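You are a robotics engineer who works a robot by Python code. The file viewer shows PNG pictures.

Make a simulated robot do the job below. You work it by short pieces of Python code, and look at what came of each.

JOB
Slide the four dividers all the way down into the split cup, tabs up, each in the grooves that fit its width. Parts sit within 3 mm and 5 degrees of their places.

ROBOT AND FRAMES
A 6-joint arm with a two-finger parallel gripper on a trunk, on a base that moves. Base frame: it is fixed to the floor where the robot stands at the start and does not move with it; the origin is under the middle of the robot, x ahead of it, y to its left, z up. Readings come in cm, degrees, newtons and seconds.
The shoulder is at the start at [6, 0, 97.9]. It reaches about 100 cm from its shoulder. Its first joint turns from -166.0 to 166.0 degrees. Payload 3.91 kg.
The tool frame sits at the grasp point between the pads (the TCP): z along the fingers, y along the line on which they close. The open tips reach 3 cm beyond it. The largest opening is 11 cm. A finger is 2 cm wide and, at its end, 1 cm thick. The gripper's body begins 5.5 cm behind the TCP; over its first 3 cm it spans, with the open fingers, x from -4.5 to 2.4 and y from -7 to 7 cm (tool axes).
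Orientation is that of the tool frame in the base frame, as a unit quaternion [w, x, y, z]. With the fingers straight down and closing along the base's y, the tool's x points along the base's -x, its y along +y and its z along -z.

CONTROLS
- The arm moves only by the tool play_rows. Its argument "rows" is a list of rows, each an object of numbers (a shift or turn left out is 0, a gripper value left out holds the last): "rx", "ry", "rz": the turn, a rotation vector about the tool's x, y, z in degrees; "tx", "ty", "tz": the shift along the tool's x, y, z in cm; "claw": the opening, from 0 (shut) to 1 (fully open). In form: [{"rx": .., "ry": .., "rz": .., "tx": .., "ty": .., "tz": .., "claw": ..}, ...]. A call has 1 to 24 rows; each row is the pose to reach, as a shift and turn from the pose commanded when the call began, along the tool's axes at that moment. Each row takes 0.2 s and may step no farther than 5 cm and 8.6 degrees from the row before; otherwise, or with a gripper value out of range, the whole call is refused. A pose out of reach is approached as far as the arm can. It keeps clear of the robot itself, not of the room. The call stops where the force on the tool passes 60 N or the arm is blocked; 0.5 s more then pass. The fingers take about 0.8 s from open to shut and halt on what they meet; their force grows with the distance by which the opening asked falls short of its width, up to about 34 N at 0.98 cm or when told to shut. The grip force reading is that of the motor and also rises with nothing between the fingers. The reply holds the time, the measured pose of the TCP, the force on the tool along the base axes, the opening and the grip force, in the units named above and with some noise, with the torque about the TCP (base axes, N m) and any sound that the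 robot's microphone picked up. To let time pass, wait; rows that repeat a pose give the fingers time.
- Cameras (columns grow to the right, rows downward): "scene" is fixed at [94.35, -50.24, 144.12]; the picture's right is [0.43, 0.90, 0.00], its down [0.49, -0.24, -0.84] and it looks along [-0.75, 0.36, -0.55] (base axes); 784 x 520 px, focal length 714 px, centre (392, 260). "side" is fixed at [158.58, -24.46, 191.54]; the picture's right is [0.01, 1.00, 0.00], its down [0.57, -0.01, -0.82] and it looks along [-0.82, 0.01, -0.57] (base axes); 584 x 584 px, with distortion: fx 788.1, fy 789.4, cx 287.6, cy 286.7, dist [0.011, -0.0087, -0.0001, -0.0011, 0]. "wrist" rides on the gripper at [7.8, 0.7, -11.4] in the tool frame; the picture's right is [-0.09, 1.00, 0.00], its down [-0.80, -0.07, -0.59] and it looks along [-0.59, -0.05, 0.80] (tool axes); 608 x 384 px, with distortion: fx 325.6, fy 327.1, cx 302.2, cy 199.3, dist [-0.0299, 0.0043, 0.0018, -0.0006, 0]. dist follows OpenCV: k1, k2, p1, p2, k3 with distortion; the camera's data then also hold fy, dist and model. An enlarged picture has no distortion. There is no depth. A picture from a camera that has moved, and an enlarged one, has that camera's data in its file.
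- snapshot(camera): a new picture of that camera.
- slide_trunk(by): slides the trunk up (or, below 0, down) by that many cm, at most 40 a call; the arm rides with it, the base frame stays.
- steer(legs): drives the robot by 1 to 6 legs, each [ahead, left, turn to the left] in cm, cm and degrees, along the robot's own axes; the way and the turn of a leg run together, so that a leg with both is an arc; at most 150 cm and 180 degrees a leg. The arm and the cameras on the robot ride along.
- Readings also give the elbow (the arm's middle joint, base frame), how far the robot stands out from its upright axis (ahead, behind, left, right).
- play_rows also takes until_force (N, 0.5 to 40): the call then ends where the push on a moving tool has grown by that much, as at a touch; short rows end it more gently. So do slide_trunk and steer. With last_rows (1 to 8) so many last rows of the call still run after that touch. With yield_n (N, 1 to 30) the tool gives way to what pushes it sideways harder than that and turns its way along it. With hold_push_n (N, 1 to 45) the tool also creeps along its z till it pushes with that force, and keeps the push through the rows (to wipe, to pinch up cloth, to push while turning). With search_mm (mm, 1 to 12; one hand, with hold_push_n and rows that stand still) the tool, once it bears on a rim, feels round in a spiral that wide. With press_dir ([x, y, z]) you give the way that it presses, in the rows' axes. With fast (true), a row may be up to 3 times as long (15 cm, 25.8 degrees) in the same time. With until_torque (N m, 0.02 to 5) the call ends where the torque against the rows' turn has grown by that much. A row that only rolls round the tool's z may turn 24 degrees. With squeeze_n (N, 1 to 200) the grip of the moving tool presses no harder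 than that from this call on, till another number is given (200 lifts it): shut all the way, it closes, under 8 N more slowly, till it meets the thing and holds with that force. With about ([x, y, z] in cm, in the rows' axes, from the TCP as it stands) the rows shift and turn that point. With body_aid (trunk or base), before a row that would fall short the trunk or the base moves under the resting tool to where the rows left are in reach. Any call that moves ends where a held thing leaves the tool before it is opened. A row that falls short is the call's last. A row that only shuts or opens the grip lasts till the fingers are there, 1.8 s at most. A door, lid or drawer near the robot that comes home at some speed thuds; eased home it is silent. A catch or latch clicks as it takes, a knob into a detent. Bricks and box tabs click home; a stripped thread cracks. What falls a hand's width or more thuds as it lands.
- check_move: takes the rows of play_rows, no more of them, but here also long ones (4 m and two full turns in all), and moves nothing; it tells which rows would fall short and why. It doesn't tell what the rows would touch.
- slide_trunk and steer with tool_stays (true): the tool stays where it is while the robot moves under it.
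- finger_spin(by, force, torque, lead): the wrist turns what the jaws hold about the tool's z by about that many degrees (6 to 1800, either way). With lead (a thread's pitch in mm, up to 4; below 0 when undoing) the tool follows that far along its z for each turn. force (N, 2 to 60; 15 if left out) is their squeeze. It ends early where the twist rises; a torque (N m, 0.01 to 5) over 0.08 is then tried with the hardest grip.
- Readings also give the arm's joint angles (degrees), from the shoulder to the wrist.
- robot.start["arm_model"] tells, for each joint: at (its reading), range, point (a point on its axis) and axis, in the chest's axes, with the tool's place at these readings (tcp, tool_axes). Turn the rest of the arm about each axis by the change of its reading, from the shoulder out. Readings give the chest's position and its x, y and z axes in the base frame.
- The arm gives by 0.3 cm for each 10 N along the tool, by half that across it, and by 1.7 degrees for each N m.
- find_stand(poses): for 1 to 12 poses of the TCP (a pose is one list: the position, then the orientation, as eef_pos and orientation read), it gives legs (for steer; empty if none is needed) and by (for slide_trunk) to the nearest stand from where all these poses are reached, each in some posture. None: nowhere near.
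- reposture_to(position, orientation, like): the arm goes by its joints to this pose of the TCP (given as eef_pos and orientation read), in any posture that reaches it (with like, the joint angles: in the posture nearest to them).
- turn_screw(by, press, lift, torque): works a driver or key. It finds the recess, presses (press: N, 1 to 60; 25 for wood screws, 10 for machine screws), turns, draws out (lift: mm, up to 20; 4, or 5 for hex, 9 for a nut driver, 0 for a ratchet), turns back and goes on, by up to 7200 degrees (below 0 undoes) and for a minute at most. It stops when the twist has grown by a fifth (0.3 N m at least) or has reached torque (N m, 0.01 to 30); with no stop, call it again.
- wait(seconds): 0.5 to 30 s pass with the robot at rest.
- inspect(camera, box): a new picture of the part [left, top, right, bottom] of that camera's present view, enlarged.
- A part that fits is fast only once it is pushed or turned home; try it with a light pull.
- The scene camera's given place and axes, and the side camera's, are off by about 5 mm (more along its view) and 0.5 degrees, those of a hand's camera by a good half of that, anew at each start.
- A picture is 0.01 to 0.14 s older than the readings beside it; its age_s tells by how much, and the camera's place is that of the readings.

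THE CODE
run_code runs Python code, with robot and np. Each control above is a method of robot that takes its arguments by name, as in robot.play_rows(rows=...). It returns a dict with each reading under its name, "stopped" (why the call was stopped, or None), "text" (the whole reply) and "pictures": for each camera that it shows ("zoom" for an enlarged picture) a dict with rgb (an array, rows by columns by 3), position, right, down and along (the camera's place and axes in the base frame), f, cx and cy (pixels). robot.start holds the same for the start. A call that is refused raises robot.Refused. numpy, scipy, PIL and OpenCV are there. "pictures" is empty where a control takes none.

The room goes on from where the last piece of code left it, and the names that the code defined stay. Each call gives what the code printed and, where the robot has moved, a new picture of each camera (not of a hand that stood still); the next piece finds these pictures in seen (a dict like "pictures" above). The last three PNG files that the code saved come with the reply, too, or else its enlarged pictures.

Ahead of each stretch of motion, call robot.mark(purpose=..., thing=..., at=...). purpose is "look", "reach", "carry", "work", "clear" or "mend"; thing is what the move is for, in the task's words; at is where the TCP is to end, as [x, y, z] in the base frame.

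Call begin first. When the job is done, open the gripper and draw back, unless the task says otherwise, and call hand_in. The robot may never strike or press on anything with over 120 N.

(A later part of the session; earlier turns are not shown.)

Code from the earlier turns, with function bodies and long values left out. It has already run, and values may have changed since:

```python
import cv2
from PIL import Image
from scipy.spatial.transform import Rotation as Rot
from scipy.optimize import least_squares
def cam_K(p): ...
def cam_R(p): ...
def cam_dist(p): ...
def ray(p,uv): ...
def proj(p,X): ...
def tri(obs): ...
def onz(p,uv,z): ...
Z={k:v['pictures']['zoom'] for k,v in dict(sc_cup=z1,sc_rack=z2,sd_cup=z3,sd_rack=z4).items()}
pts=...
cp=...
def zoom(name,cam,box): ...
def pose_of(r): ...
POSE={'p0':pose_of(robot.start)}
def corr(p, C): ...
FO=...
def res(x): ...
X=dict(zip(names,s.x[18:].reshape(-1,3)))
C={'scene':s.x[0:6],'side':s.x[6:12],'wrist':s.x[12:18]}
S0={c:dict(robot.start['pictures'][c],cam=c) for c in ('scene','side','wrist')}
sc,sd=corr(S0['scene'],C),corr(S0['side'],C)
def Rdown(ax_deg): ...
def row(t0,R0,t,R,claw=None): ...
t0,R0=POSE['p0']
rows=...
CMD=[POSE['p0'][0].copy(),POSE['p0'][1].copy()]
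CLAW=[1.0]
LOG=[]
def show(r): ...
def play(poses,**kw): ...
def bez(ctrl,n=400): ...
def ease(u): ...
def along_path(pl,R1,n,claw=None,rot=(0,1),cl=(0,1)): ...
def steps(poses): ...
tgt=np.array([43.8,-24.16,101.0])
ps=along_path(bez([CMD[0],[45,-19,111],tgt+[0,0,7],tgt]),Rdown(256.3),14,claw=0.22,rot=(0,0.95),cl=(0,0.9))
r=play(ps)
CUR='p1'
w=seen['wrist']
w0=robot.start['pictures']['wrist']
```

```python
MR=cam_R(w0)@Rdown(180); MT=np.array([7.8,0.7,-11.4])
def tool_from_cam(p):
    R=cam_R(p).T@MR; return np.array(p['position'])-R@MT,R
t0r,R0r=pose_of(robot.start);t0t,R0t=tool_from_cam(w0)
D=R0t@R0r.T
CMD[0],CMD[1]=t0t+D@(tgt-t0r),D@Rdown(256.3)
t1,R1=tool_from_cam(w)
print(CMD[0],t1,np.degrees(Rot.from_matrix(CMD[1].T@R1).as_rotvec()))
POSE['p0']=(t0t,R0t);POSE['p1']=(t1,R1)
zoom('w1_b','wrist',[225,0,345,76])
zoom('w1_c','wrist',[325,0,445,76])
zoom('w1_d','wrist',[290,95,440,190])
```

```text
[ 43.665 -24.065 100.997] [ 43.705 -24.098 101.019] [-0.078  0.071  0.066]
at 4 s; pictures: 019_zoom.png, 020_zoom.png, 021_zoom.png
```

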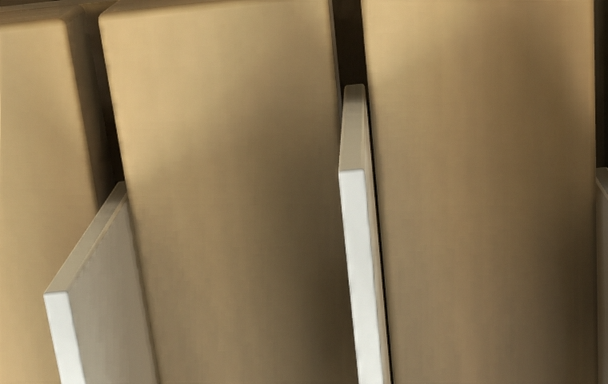

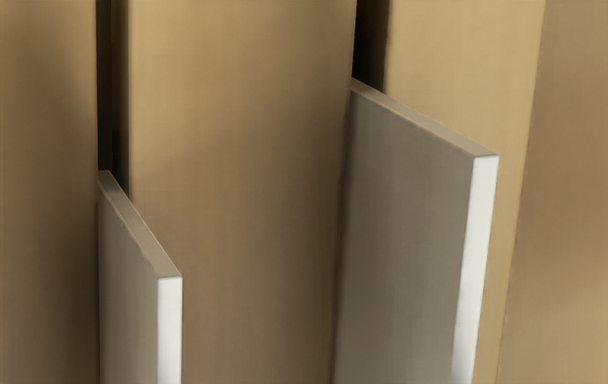

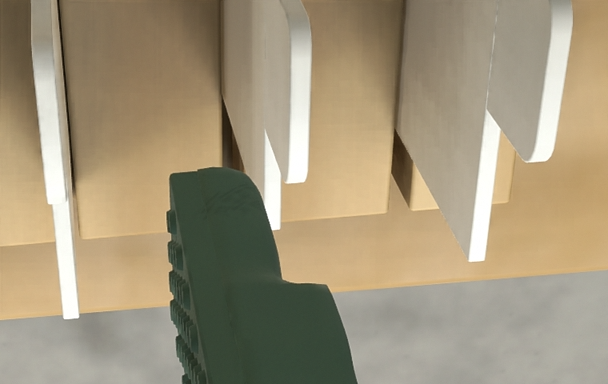

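```python
from scipy.ndimage import map_coordinates,gaussian_filter
PAR={};SIG={};PRI={}
def addp(k,v,sig=None):
    PAR[k]=np.atleast_1d(np.array(v,float));PRI[k]=PAR[k].copy();SIG[k]=np.broadcast_to(np.array(sig if sig is not None else 10.,float),PAR[k].shape).copy()
addp('scene',np.zeros(6),[.5,.5,1,.5,.5,.5]);addp('side',np.zeros(6),[.5,.5,1,.5,.5,.5]);addp('wrist',np.zeros(6),[.3,.3,.5,.3,.3,.3])
for c in C: PAR[c]=C[c].copy()
addp('th',0.3,0.1);addp('H',7.5,0.5);addp('zs',92.8)
for i in '1234':
    m=(X['D'+i+'R']+X['D'+i+'L'])/2;addp('d'+i,[m[0]-0.1,m[1],76.3,0],[5,5,5,2]);addp('w'+i,np.linalg.norm(X['D'+i+'R']-X['D'+i+'L']))
addp('fing',[1,3],[0.15,0.1])
def frame(yaw):
    a=np.radians(yaw);u=np.array([np.cos(a),np.sin(a),0]);return u,np.array([u[1],-u[0],0]),np.array([0,0,1.])
def dpt(i,su,sn,dz=0):
    def f(p):
        d=p['d'+i];u,n,z=frame(d[2]);l=np.radians(d[3])
        return np.array([d[0],d[1],p['zs'][0]])+su*p['w'+i][0]/2*u+sn*p['th'][0]/2*n+dz*(z*np.cos(l)+n*np.sin(l))
    return f
def fpt(pn,sx,y):
    return lambda p:POSE[pn][0]+POSE[pn][1]@np.array([sx*p['fing'][0],y,p['fing'][1]])
def fastcam(n,p):
    q=Z[n]
    if '_R' not in q:q['_R']=cam_R(q)
    c=p[q['cam']];Rm=q['_R']
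    return np.array(q['position'])+Rm.T@c[:3],Rot.from_rotvec(np.radians(c[3:])).as_matrix().T@Rm,q['f'],np.array([q['cx'],q['cy']])
def fproj(cam,Xw):
    v=cam[1]@(Xw-cam[0]);return cam[2]*v[:2]/v[2]+cam[3]
PT=[];ED=[]   # PT: (img,fn,uv,sigma); ED: (img,fnA,fnB,pts,sigma)
def resid(p,pt,ed,split=False):
    cams={};r=[]
    def cm(n):
        if n not in cams:cams[n]=fastcam(n,p)
        return cams[n]
    for n,f,uv,sg in pt:r.append((fproj(cm(n),f(p))-uv)/sg)
    for n,fa,fb,q,sg in ed:
        a,b=fproj(cm(n),fa(p)),fproj(cm(n),fb(p));d=(b-a)/np.linalg.norm(b-a)
        r.append(((q-a)@np.array([-d[1],d[0]]))/sg)
    return r
def fit(keys=None,pt=None,ed=None,thr=2.0,quiet=False):
    keys=list(PAR) if keys is None else keys;pt=PT if pt is None else pt;ed=ED if ed is None else ed
    idx=np.cumsum([0]+[len(PAR[k]) for k in keys])
    def un(x):
        p=dict(PAR);p.update({k:x[a:b] for k,a,b in zip(keys,idx,idx[1:])});return p
    def F(x):
        p=un(x);return np.concatenate(resid(p,pt,ed)+[(p[k]-PRI[k])/SIG[k] for k in keys])
    s=least_squares(F,np.concatenate([PAR[k] for k in keys]),loss='soft_l1',x_scale='jac',max_nfev=60)
    PAR.update({k:v.copy() for k,v in un(s.x).items()});sd_=np.sqrt(np.diag(np.linalg.pinv(s.jac.T@s.jac)))
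    print('cost',s.cost,'n',len(s.fun))
    if not quiet:
        for k,a,b in zip(keys,idx,idx[1:]):print(' ',k,PAR[k],'+-',sd_[a:b])
    for j,(o,r) in enumerate(zip(pt+ed,resid(PAR,pt,ed))):
        if np.abs(r).max()>thr:print('  out',j,o[0],np.round(o[-2],0).tolist(),r*o[-1])
for n,i,su,sn,uv in [('w1_b','4',-1,1,(44,294)),('w1_b','4',-1,-1,(68,292)),('w1_b','3',-1,1,(339,171)),('w1_b','3',-1,-1,(363,170)),
 ('w1_c','2',-1,1,(158,278)),('w1_c','2',-1,-1,(182,277)),('w1_c','1',-1,1,(474,157)),('w1_c','1',-1,-1,(499,155)),
 ('w1_d','3',1,1,(63,319)),('w1_d','3',1,-1,(79,318)),('w1_d','1',1,1,(470,261)),('w1_d','1',1,-1,(485,260)),('w1_d','2',1,-1,(280,229)),
 ('w0_rack','4',1,1,(160,281)),('w0_rack','4',1,-1,(157,269)),('w0_rack','3',1,1,(152,130)),('w0_rack','3',1,-1,(149,118))]:
    PT.append((n,dpt(i,su,sn),np.array(uv,float),1.0))
for v,n,uv in FO:PT.append((n,fpt('p0',v[0],v[1]),np.array(uv,float),3.0))
tmp=[]
for i in '1234':
    for s_,su in (('L',-1),('R',1)):
        for n,uv in zip(('sc_rack','sd_rack'),pts['D'+i+s_]):tmp.append((n,dpt(i,su,0),np.array(uv,float),2.0))
fit(pt=PT+tmp)
def find_edge(n,a,b,k=3,pol=0,ns=20,ch=None):
    im=Z[n]['rgb'].astype(float);a=np.array(a,float);b=np.array(b,float)
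    d=(b-a)/np.linalg.norm(b-a);nn=np.array([-d[1],d[0]]);o=np.arange(-k-2,k+2.01,0.25);ts=np.linspace(0,1,ns);Ln=np.linalg.norm(b-a)
    g=[gaussian_filter(im[...,c],0.8) for c in range(3)];out=[]
    for t in ts:
        prof=0
        for e in np.linspace(-.5,.5,5)*min(Ln/ns,6):
            q=a+(b-a)*t+e*d+o[:,None]*nn-0.5
            prof=prof+np.array([map_coordinates(gc,[q[:,1],q[:,0]],order=1,mode='nearest') for gc in g])/5
        gr=(prof[:,4:]-prof[:,:-4]);oo=o[2:-2]
        sc_=np.linalg.norm(gr,axis=0) if pol==0 else pol*gr.sum(0)
        sc_=np.where(np.abs(oo)<=k,sc_,-1e9);j=np.argmax(sc_);out.append((t,oo[j],sc_[j]))
    out=np.array(out);s=least_squares(lambda x:x[0]+(x[1]-x[0])*out[:,0]-out[:,1],[np.median(out[:,1])]*2,loss='cauchy',f_scale=0.4)
    return np.array([a+s.x[0]*nn,b+s.x[1]*nn]),np.median(np.abs(s.fun)),np.median(out[:,2])
def medge(n,fa,fb,t=(0.05,0.95),k=3,pol=0,sg=0.7,into=None,verbose=True):
    cam=fastcam(n,PAR);a,b=fproj(cam,fa(PAR)),fproj(cam,fb(PAR))
    q,mad,st=find_edge(n,a+(b-a)*t[0],a+(b-a)*t[1],k,pol)
    if mad<0.5 and st>2:(ED if into is None else into).append((n,fa,fb,q,sg))
    elif verbose:print('rej',n,np.round(q).tolist(),mad,st)
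def overlay(n,fn,segs=(),sc=2,crop=None,eds=True):
    im=cv2.resize(Z[n]['rgb'],None,fx=sc,fy=sc,interpolation=cv2.INTER_CUBIC).copy();cam=fastcam(n,PAR)
    I=lambda v:tuple(int(round((x*sc-0.5)*16)) for x in v)
    for a,b in segs:
        a=a(PAR) if callable(a) else a;b=b(PAR) if callable(b) else b
        cv2.line(im,I(fproj(cam,a)),I(fproj(cam,b)),(255,255,0),1,cv2.LINE_AA,4)
    if eds:
        for e in ED:
            if e[0]==n:cv2.line(im,I(e[3][0]),I(e[3][1]),(255,0,0),1,cv2.LINE_AA,4)
        for e in PT:
            if e[0]==n:cv2.circle(im,I(e[2]),40,(255,0,255),1,cv2.LINE_AA,4)
    if crop:im=im[int(crop[1]*sc):int(crop[3]*sc),int(crop[0]*sc):int(crop[2]*sc)]
    Image.fromarray(im).save(fn)
for i in '1234':
    dz={'1':-2.0,'2':-1.8,'3':-2.2,'4':-5}[i]
    medge('sc_rack',dpt(i,1,1,-0.2),dpt(i,1,1,dz),k=3)
    medge('sc_rack',dpt(i,-1,-1,-0.2),dpt(i,-1,-1,-4.8 if i!='2' else -2.3),k=2)
    medge('sd_rack',dpt(i,-1,1,-0.2),dpt(i,-1,1,dz),k=3)
    medge('sd_rack',dpt(i,1,-1,-0.2),dpt(i,1,-1,-4.8 if i!='2' else -2.3),k=2)
    for n in ('sc_rack','sd_rack'):
        for a,b in ((-0.95,-0.55),(0.6,0.95)):
            medge(n,dpt(i,a,-1),dpt(i,b,-1),k=3,pol=1);medge(n,dpt(i,a,1),dpt(i,b,1),k=3,pol=-1)
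    n='w1_b' if i in '34' else 'w1_c'
    medge(n,dpt(i,-1,1 if i=='4' else -1,-0.2),dpt(i,-1,1 if i=='4' else -1,-5),k=6)
fit()
overlay('sc_rack','o1.png');overlay('sd_rack','o2.png');overlay('w1_b','o3.png')
```

```text
cost 10.91305478511084 n 129
  scene [ 0.315 -0.286  1.124 -0.047  0.146  0.063] +- [0.362 0.381 0.171 0.279 0.273 0.121]
  side [ 0.128 -0.271 -0.517 -0.337  0.093 -0.23 ] +- [0.457 0.502 0.305 0.192 0.174 0.164]
  wrist [-0.38  -0.166 -0.062 -0.071  0.325  0.253] +- [0.066 0.093 0.097 0.24  0.185 0.117]
  th [0.276] +- [0.008]
  H [7.5] +- [0.5]
  zs [92.459] +- [0.131]
  d1 [ 36.908 -22.604  76.632  -0.   ] +- [0.046 0.05  0.143 2.   ]
  w1 [8.231] +- [0.04]
  d2 [ 40.384 -23.44   76.42   -0.   ] +- [0.03  0.043 0.206 2.   ]
  w2 [6.314] +- [0.032]
  d3 [ 43.859 -24.273  76.374  -0.   ] +- [0.022 0.036 0.165 2.   ]
  w3 [9.212] +- [0.035]
  d4 [ 47.32  -25.1    76.374  -0.   ] +- [0.023 0.036 0.314 2.   ]
  w4 [7.297] +- [0.043]
  fing [0.964 3.007] +- [0.022 0.097]
cost 31.993266271377244 n 201
  scene [ 0.258 -0.239  1.165  0.042  0.187  0.225] +- [0.239 0.219 0.134 0.149 0.182 0.088]
  side [ 0.343 -0.19  -0.429 -0.281  0.015 -0.096] +- [0.376 0.309 0.246 0.115 0.142 0.101]
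  wrist [-0.386 -0.133 -0.157 -0.012  0.371  0.181] +- [0.064 0.083 0.102 0.181 0.134 0.08 ]
  th [0.291] +- [0.006]
  H [7.5] +- [0.5]
  zs [92.518] +- [0.115]
  d1 [ 36.884 -22.647  76.658  -0.483] +- [0.043 0.034 0.141 0.466]
  w1 [8.24] +- [0.024]
  d2 [ 40.361 -23.48   76.532  -0.251] +- [0.036 0.031 0.177 0.262]
  w2 [6.327] +- [0.019]
  d3 [ 43.835 -24.304  76.451   0.367] +- [0.033 0.028 0.139 0.195]
  w3 [9.228] +- [0.02]
  d4 [ 47.309 -25.132  76.539  -0.021] +- [0.032 0.027 0.18  0.236]
  w4 [7.31] +- [0.02]
  fing [0.968 3.008] +- [0.025 0.096]
  out 65 w1_b [[370.0, 163.0], [367.0, 106.0]] [ 5.051 -0.061]
at 4 s; pictures: o1.png, o2.png, o3.png
```

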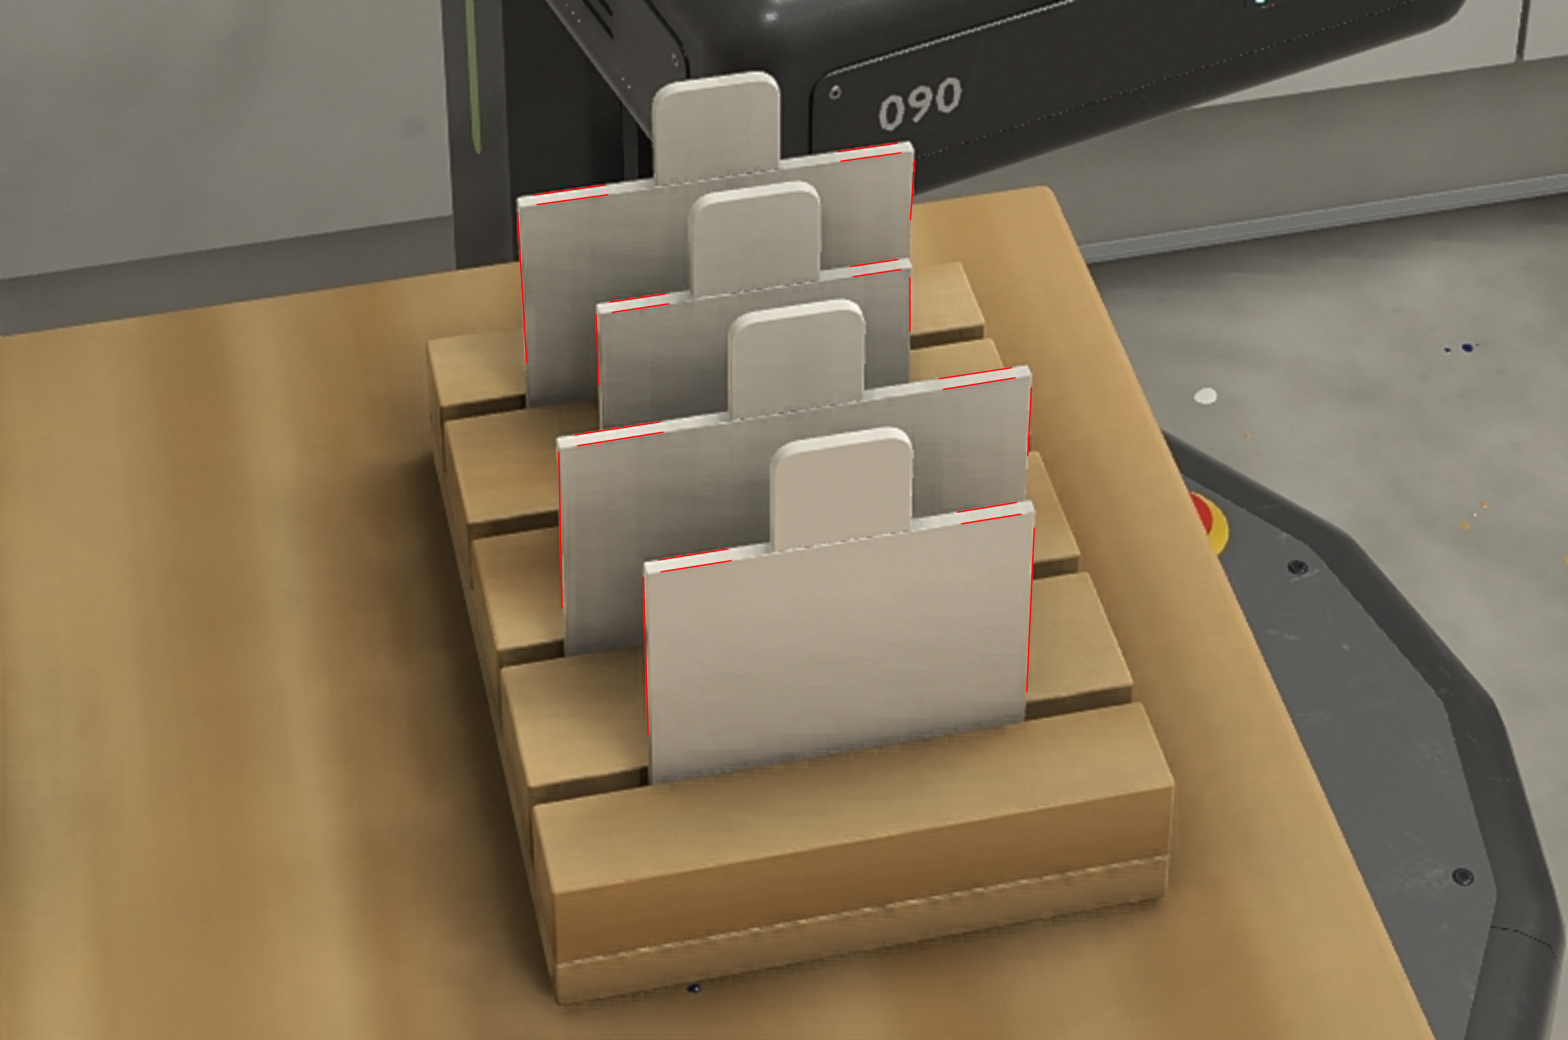

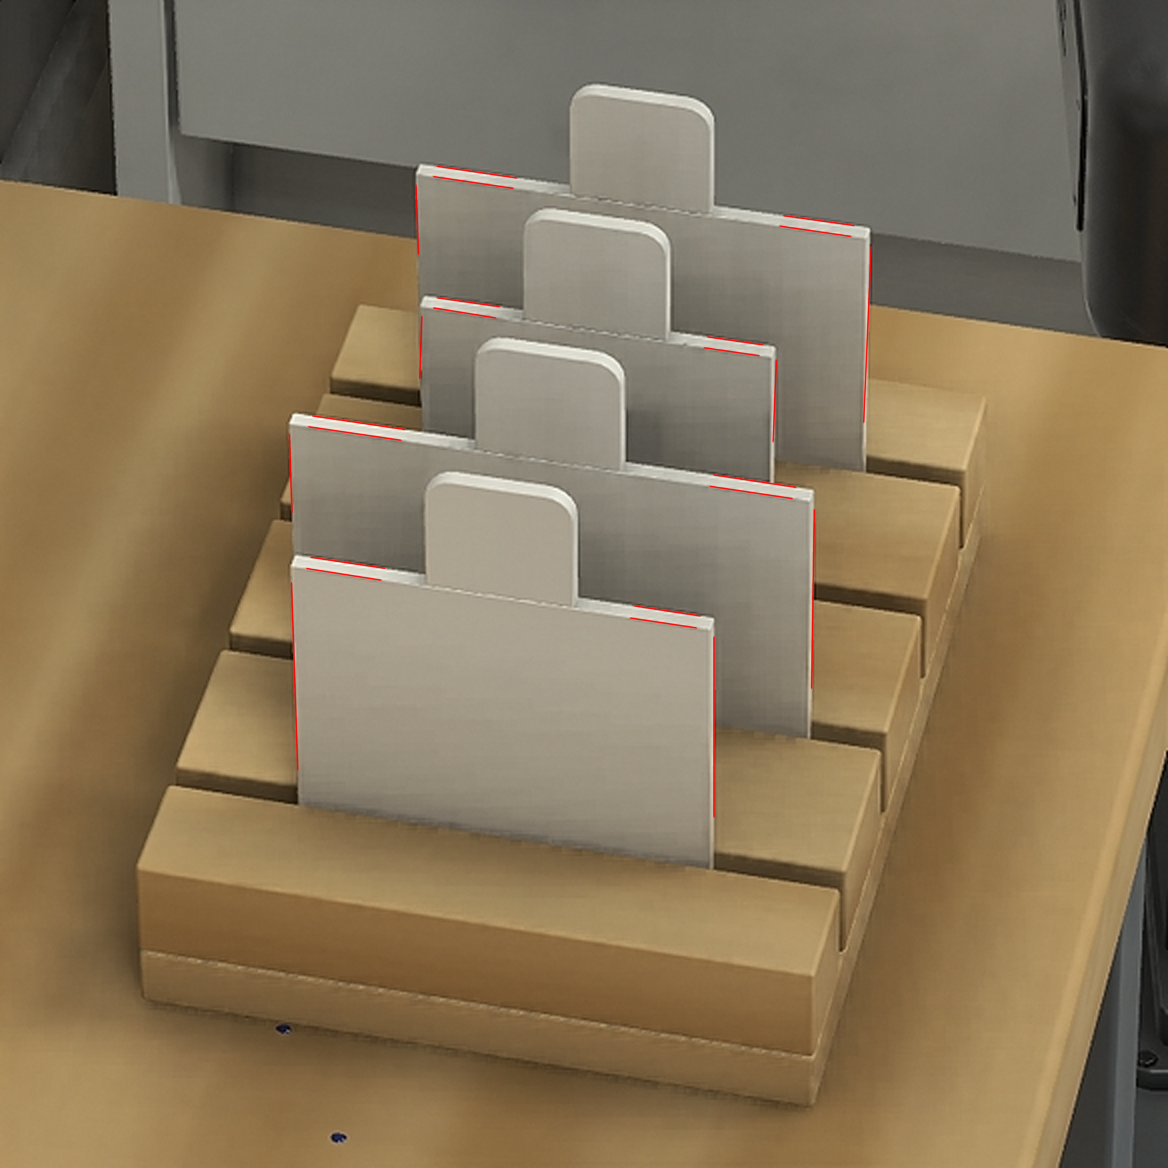

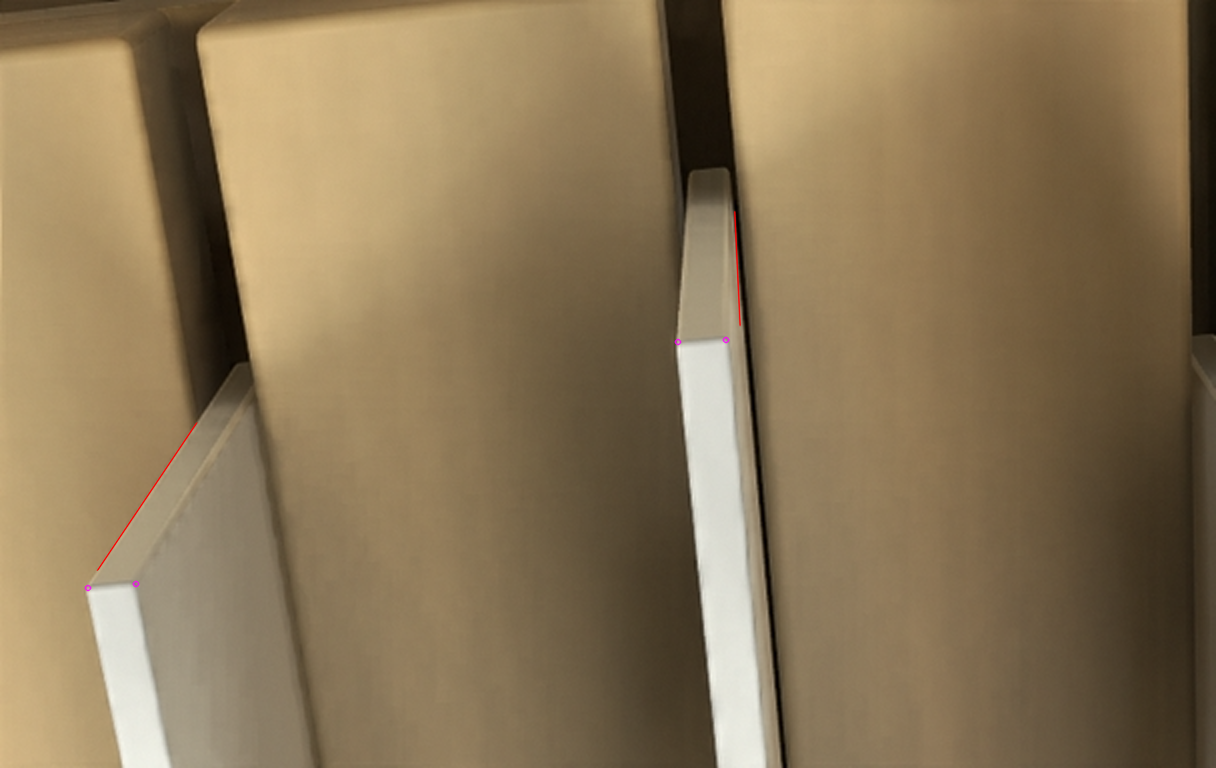

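```python
del ED[65-len(PT)]
fit(quiet=True);print(PAR['d3'],PAR['zs'])
GZ=95.95
g=np.array([PAR['d3'][0],PAR['d3'][1],GZ]);Rg=Rdown(256.5)
ps=along_path(bez([CMD[0],g+[0,0,4],g+[0,0,2],g]),Rg,6,rot=(0,0.5))
robot.mark(purpose='reach',thing='widest divider',at=g.tolist())
r=play(ps+[(g,Rg,0.0)])
```

```text
cost 24.99894744876076 n 199
[ 43.84  -24.304  76.506   0.291] [92.519]
stopped: None | pos [ 43.75 -24.4   96.01] xdir 256.19 z [ 0.004  0.001 -1.   ] F [1.0, 0.3, 0.2] T [0.0, 0.02, 0.01] open 0.17 gf 34.4 t 6.0
  cmd [ 43.84  -24.304  95.95 ] joints [24.5, 27.1, 0.0, 91.8, 0.0, 60.8, -100.8] chest [0.03, -0.09, 97.85]
at 6 s; pictures: scene, wrist, side
```

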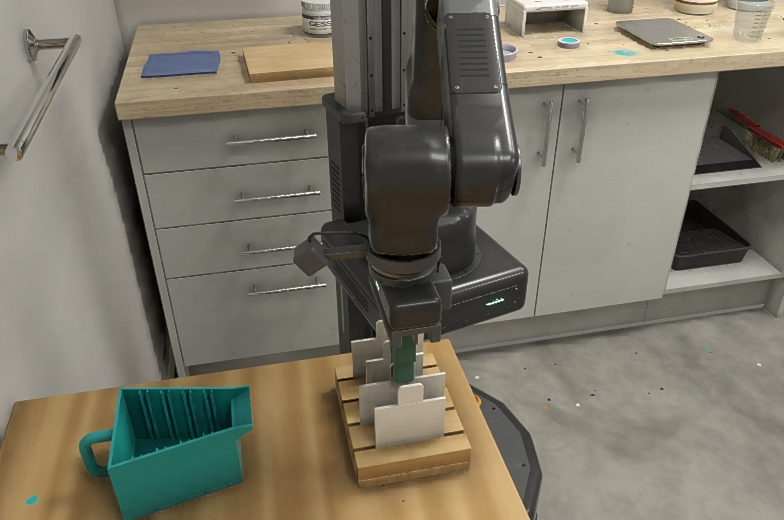

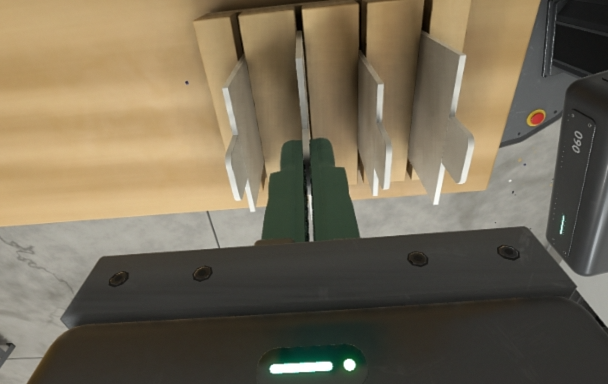

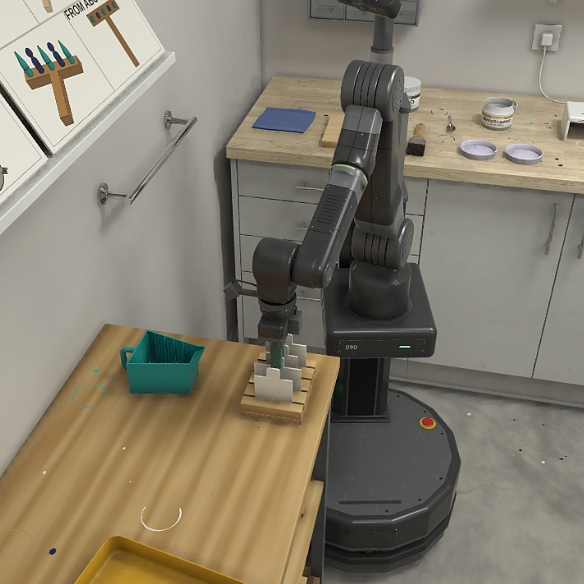

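```python
def newpose(n):
    global CUR
    CUR=n;POSE[n]=tool_from_cam(seen['wrist']);t,R=POSE[n]
    print(n,t,'vs cmd',t-CMD[0],np.degrees(Rot.from_matrix(CMD[1].T@R).as_rotvec()))
newpose('p2')
zoom('w2_a','wrist',[210,20,340,102]);zoom('w2_b','wrist',[350,20,480,102]);zoom('w2_c','wrist',[215,130,355,218]);zoom('w2_d','wrist',[345,130,485,218])
zoom('sc2','scene',[335,335,475,428]);zoom('sd2','side',[228,320,328,420])
zoom('sc_c1','scene',[105,378,255,477]);zoom('sd_c1','side',[113,315,211,413])
def mosaic(ns,fn,cols=2):
    ims=[Z[n]['rgb'] for n in ns];h=max(i.shape[0] for i in ims);w_=max(i.shape[1] for i in ims)
    M=np.zeros((h*((len(ims)+cols-1)//cols),w_*cols,3),np.uint8)
    for j,i in enumerate(ims):M[j//cols*h:j//cols*h+i.shape[0],j%cols*w_:j%cols*w_+i.shape[1]]=i
    Image.fromarray(M).save(fn)
mosaic(['w2_a','w2_b','w2_c','w2_d'],'o1.png');mosaic(['sc2','sd2'],'o2.png');overlay('sc_c1','o3.png')
```

```text
p2 [ 43.688 -24.334  96.064] vs cmd [-0.152 -0.03   0.114] [0.133 0.055 0.183]
at 6 s; pictures: o1.png, o2.png, o3.png
```

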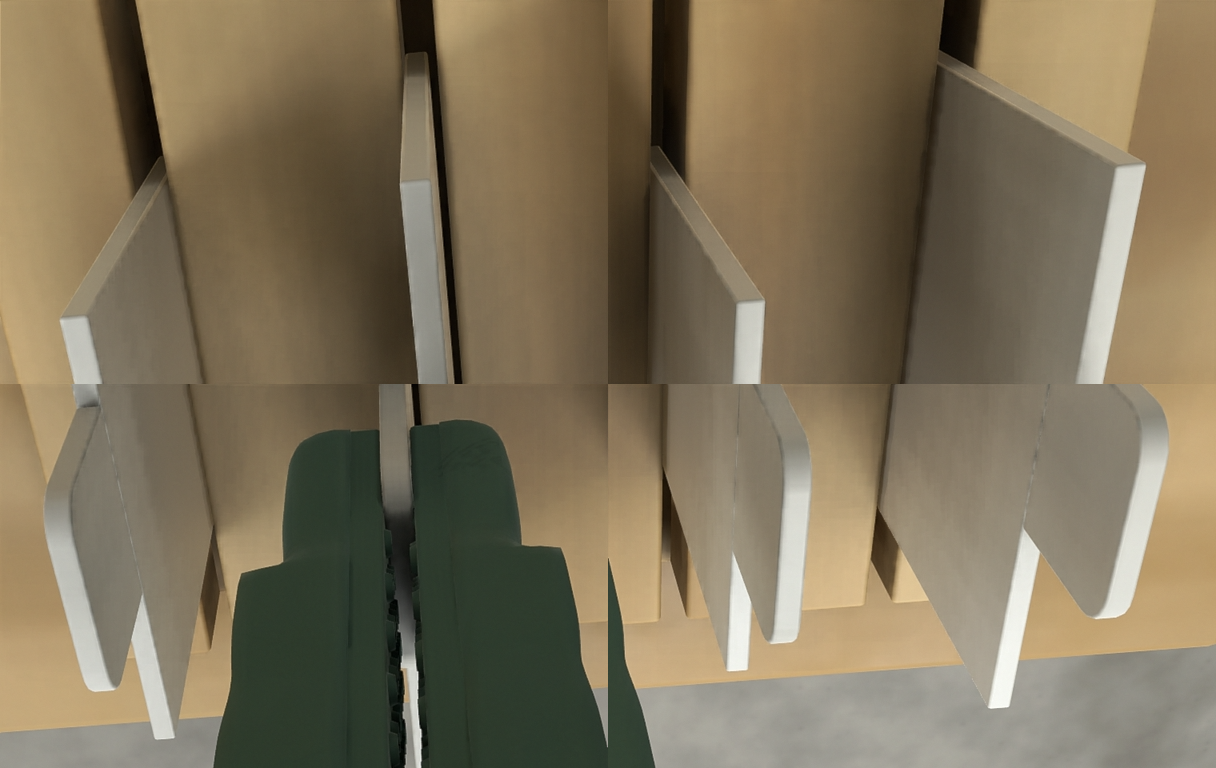

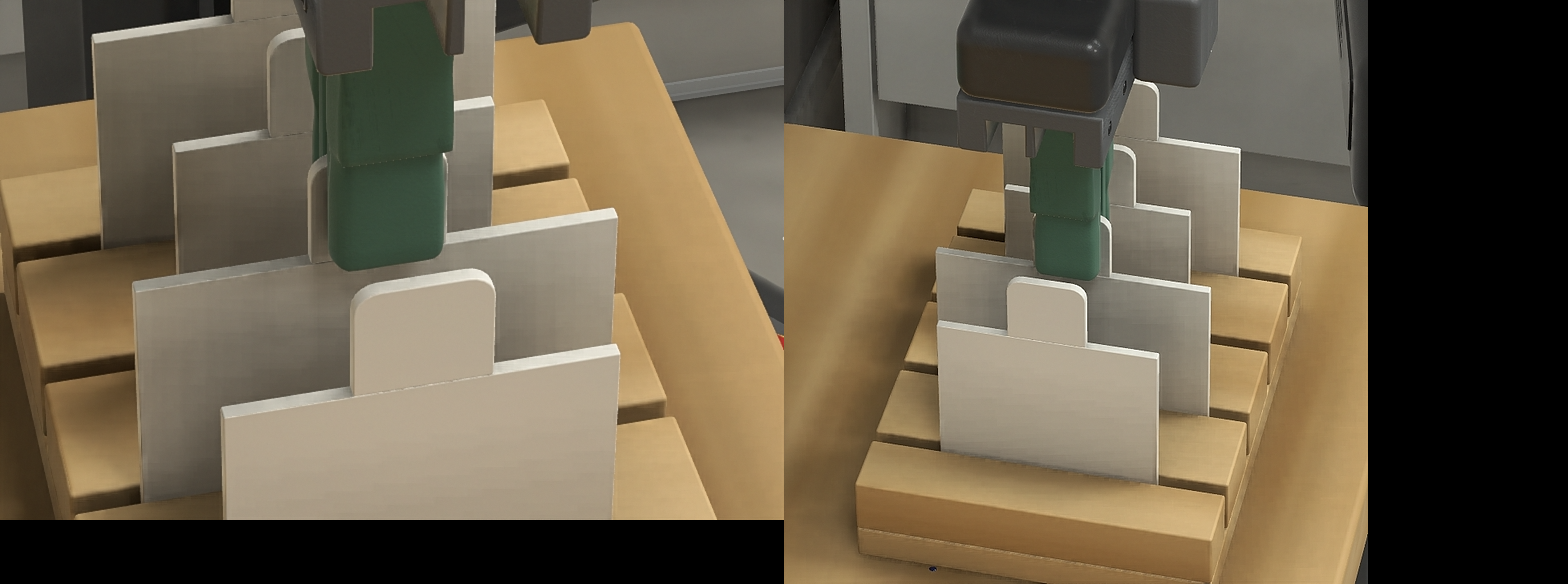

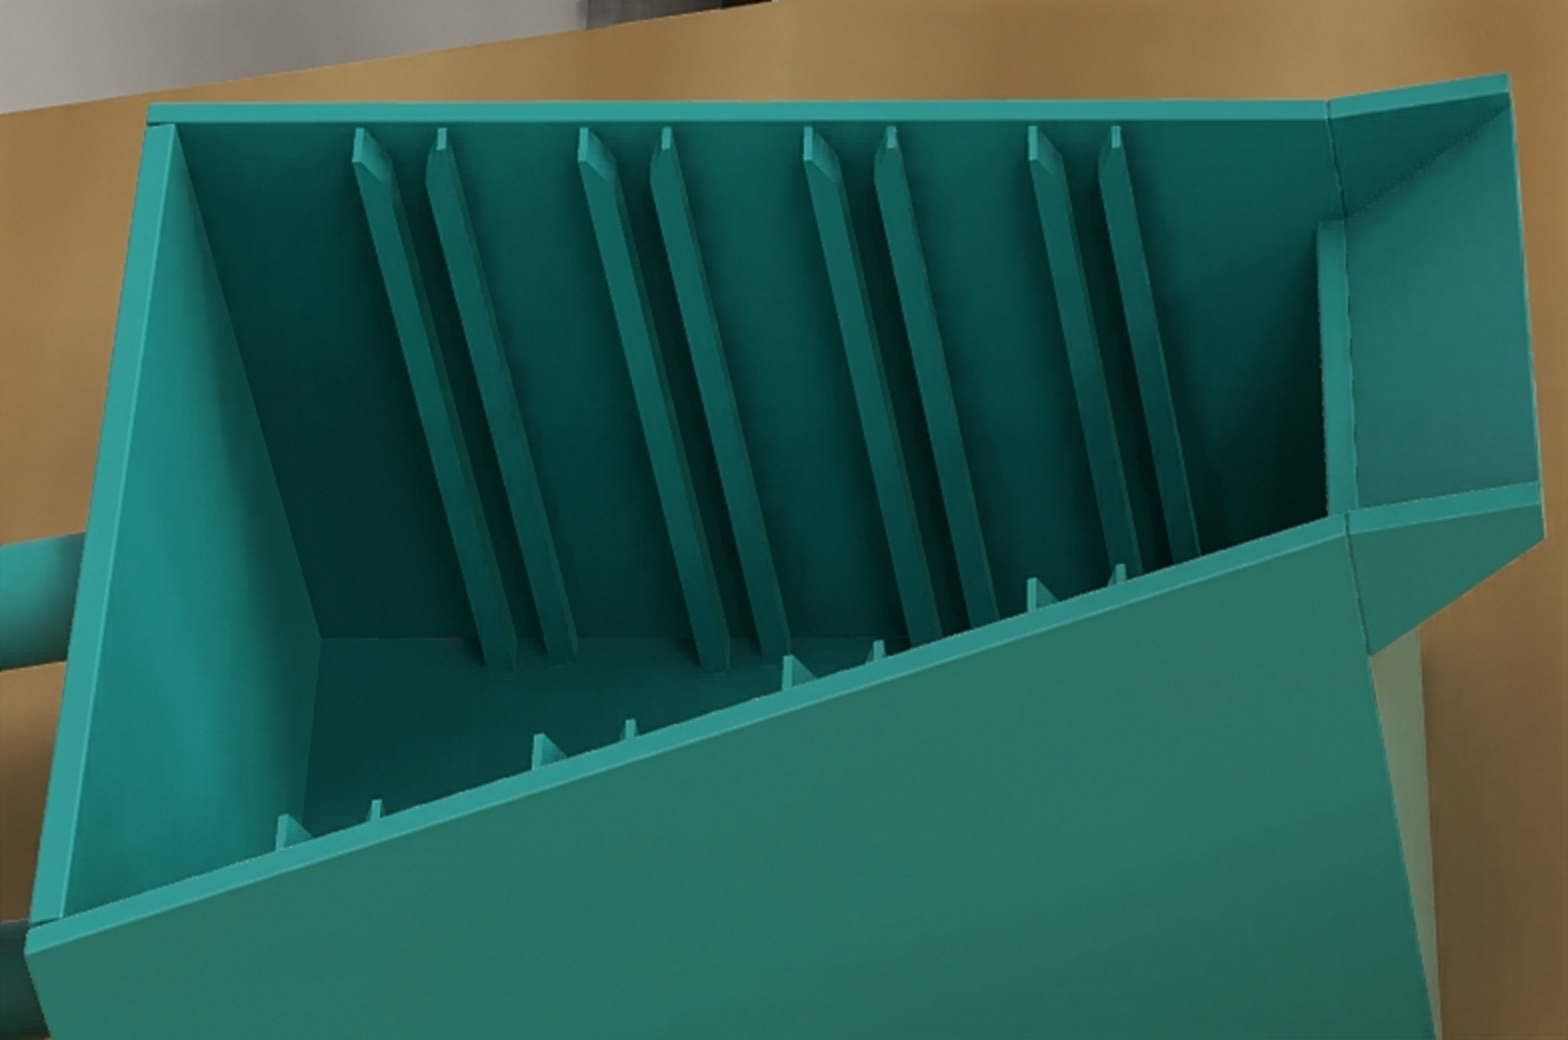

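```python
for n,i,su,sn,uv in [('w2_a','4',-1,1,(61,318)),('w2_a','4',-1,-1,(88,316)),('w2_b','2',-1,1,(128,302)),('w2_b','2',-1,-1,(156,300)),('w2_b','1',-1,1,(507,166)),('w2_b','1',-1,-1,(537,164)),
 ('w2_c','4',1,1,(155,356)),('w2_c','4',1,-1,(174,354)),('w2_d','2',1,1,(119,287)),('w2_d','2',1,-1,(139,286)),('w2_d','1',1,1,(381,325)),('w2_d','1',1,-1,(401,323))]:
    PT.append((n,dpt(i,su,sn),np.array(uv,float),1.0))
# held divider: sx,sy signs along tool x,y ; fz fraction of the height below the shoulder
def hloc(p,i,sx,sy,fz):
    h=p['h'+i];return h[:3]+Rot.from_rotvec(np.radians(h[3:])).as_matrix()@np.array([sx*p['w'+i][0]/2,sy*p['th'][0]/2,fz*p['H'][0]])
def hpt(pn,i,sx,sy,fz=0):
    return lambda p:POSE[pn][0]+POSE[pn][1]@hloc(p,i,sx,sy,fz)
addp('h3',[0,0,3.5,0,0,0],[.5,.04,.5,.3,.3,.3])
print(Rdown(256.5))
PT+=[('w2_a',hpt('p2','3',1,-1),np.array([400,182.]),1.),('w2_a',hpt('p2','3',1,1),np.array([430,180.]),1.)]
PT+=[('sc2',hpt('p2','3',1,1),np.array([132.5,282.]),1.5),('sc2',hpt('p2','3',-1,-1),np.array([618,217.]),1.5),
     ('sd2',hpt('p2','3',1,-1),np.array([152,254.]),1.5),('sd2',hpt('p2','3',-1,1),np.array([427,287.]),1.5)]
# cup
addp('cup',[36.5,-52.1,91.75,76.4]);addp('cg',[5.45,0.217,0.25,11.5,7.7]) # outer half width at u=0, slope, wall, length, height
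addp('rib',[2.2,2.2,0.42,4.3,0.48,0.1])
def cpt(u,v,dz=0,key='cup'):
    def f(p):
        c=p[key];U,N,Zz=frame(c[3]);return c[:3]+u*U+v*N+dz*Zz
    return f
def rim(fu,sv,inner=0,fz=0,key='cup'):
    def f(p):
        g=p['cg'];u=fu*g[3];return cpt(u,sv*(g[0]-g[1]*u-inner*g[2]*np.hypot(1,g[1])),-fz*g[4],key)(p)
    return f
def back(v,inner=0,key='cup'): return lambda p:cpt(inner*p['cg'][2],v,0,key)(p)
def ribp(j,su,sv,key='cup'):
    def f(p):
        b=p['rib'];return cpt(b[0]+j*b[1]+su*b[2],sv*(b[3]-j*b[4]),-b[5],key)(p)
    return f
far=[(357,162),(441,150),(583,160),(666,149),(808,160),(891,148),(1034,160),(1117,148)]
near=[(283,815),(377,800),(539,735),(630,720),(788,656),(879,641),(1032,579),(1121,564)]
for k in range(8):
    PT.append(('sc_c1',ribp(k//2,2*(k%2)-1,-1),np.array(far[k])/2,1.5));PT.append(('sc_c1',ribp(k//2,2*(k%2)-1,1),np.array(near[k])/2,1.0))
tmp=[]
for k,(fu,sv) in dict(FL=(0,-1),FR=(1,-1),NL=(0,1),NR=(1,1)).items():
    for n,uv in zip(('sc_cup','sd_cup'),cp[k]):tmp.append((n,rim(fu,sv),np.array(uv,float),2.))
for n,uv in zip(('sc_cup','sd_cup'),cp['NRb']):PT.append((n,rim(1,1,0,1),np.array(uv,float),3.))
PT+=[('sc_c1',rim(1,-1),np.array([1327,100])/2,2.),('sc_c1',rim(1,1),np.array([1349,535])/2,2.)]
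fit(pt=PT+tmp)
def cupsegs(key='cup'):
    s=[(rim(0,sv,inn,key=key),rim(1,sv,inn,key=key)) for sv in(-1,1) for inn in (0,1)]+[(back(-5,inn,key),back(5,inn,key)) for inn in (0,1)]
    s+=[(ribp(j,su,sv,key),ribp(j,su,sv*1.08,key)) for j in range(4) for su in(-1,1) for sv in(-1,1)]
    return s
overlay('sc_c1','o1.png',cupsegs());overlay('sd_c1','o2.png',cupsegs())
```

```text
[[-0.233 -0.972  0.   ]
 [-0.972  0.233  0.   ]
 [ 0.     0.    -1.   ]]
cost 179.55417286235615 n 312
  scene [ 0.426  0.328  1.012  0.335  0.064 -0.049] +- [0.194 0.228 0.12  0.157 0.147 0.068]
  side [-0.425  0.113 -1.235 -0.217  0.306 -0.469] +- [0.406 0.302 0.301 0.111 0.152 0.086]
  wrist [-0.598 -0.007  0.025  0.544  0.89   0.457] +- [0.045 0.068 0.098 0.069 0.088 0.066]
  th [0.288] +- [0.007]
  H [7.5] +- [0.5]
  zs [92.182] +- [0.112]
  d1 [ 36.767 -22.511  77.087   0.913] +- [0.03  0.033 0.199 0.317]
  w1 [8.33] +- [0.021]
  d2 [ 40.276 -23.357  77.429   0.531] +- [0.026 0.03  0.22  0.233]
  w2 [6.379] +- [0.018]
  d3 [ 43.813 -24.207  77.068   0.976] +- [0.025 0.027 0.139 1.239]
  w3 [9.288] +- [0.019]
  d4 [ 47.291 -25.031  77.383  -0.298] +- [0.025 0.025 0.164 0.294]
  w4 [7.372] +- [0.021]
  fing [0.958 3.037] +- [0.021 0.103]
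  h3 [-0.185 -0.026  3.955 -0.003 -0.3   -0.435] +- [0.028 0.034 0.117 0.3   0.343 0.372]
  cup [ 36.451 -52.426  91.167  76.763] +- [0.241 0.069 0.238 0.143]
  cg [ 5.521  0.216  0.25  11.602  7.752] +- [ 0.052  0.005 10.     0.064  0.111]
  rib [2.467 2.206 0.407 4.344 0.492 0.102] +- [0.038 0.012 0.006 0.025 0.008 0.03 ]
  out 1 w1_b [68.0, 292.0] [ 2.005 -0.302]
  out 8 w1_d [63.0, 319.0] [5.446 0.829]
  out 9 w1_d [79.0, 318.0] [5.282 0.312]
  out 10 w1_d [470.0, 261.0] [3.946 0.416]
  out 11 w1_d [485.0, 260.0] [ 5.351 -0.17 ]
  out 12 w1_d [280.0, 229.0] [ 7.465 -0.34 ]
  out 14 w0_rack [157.0, 269.0] [-2.163  0.329]
  out 17 sc0_f [177.0, 481.0] [ 0.261 -6.724]
  out 21 sd0_f [462.0, 457.0] [-7.253 -0.304]
  out 27 w2_a [61.0, 318.0] [-13.863   0.545]
  out 28 w2_a [88.0, 316.0] [-12.756  -0.555]
  out 29 w2_b [128.0, 302.0] [-12.701   0.485]
  out 30 w2_b [156.0, 300.0] [-12.411  -0.603]
  out 31 w2_b [507.0, 166.0] [-14.772   0.759]
  out 32 w2_b [537.0, 164.0] [-14.744  -0.426]
  out 33 w2_c [155.0, 356.0] [-2.222  2.378]
  out 34 w2_c [174.0, 354.0] [-0.521  2.492]
  out 35 w2_d [119.0, 287.0] [-3.448 -0.068]
  out 37 w2_d [381.0, 325.0] [-6.031 -1.345]
  out 38 w2_d [401.0, 323.0] [-4.868 -1.162]
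  out 76 sd_rack [[436.0, 123.0], [432.0, 211.0]] [-0.012  1.422]
  out 113 sd_rack [[146.0, 291.0], [149.0, 385.0]] [-0.123 -1.632]
  out 123 w1_b [[49.0, 285.0], [98.0, 211.0]] [-2.566  0.076]
at 6 s; pictures: o1.png, o2.png
```

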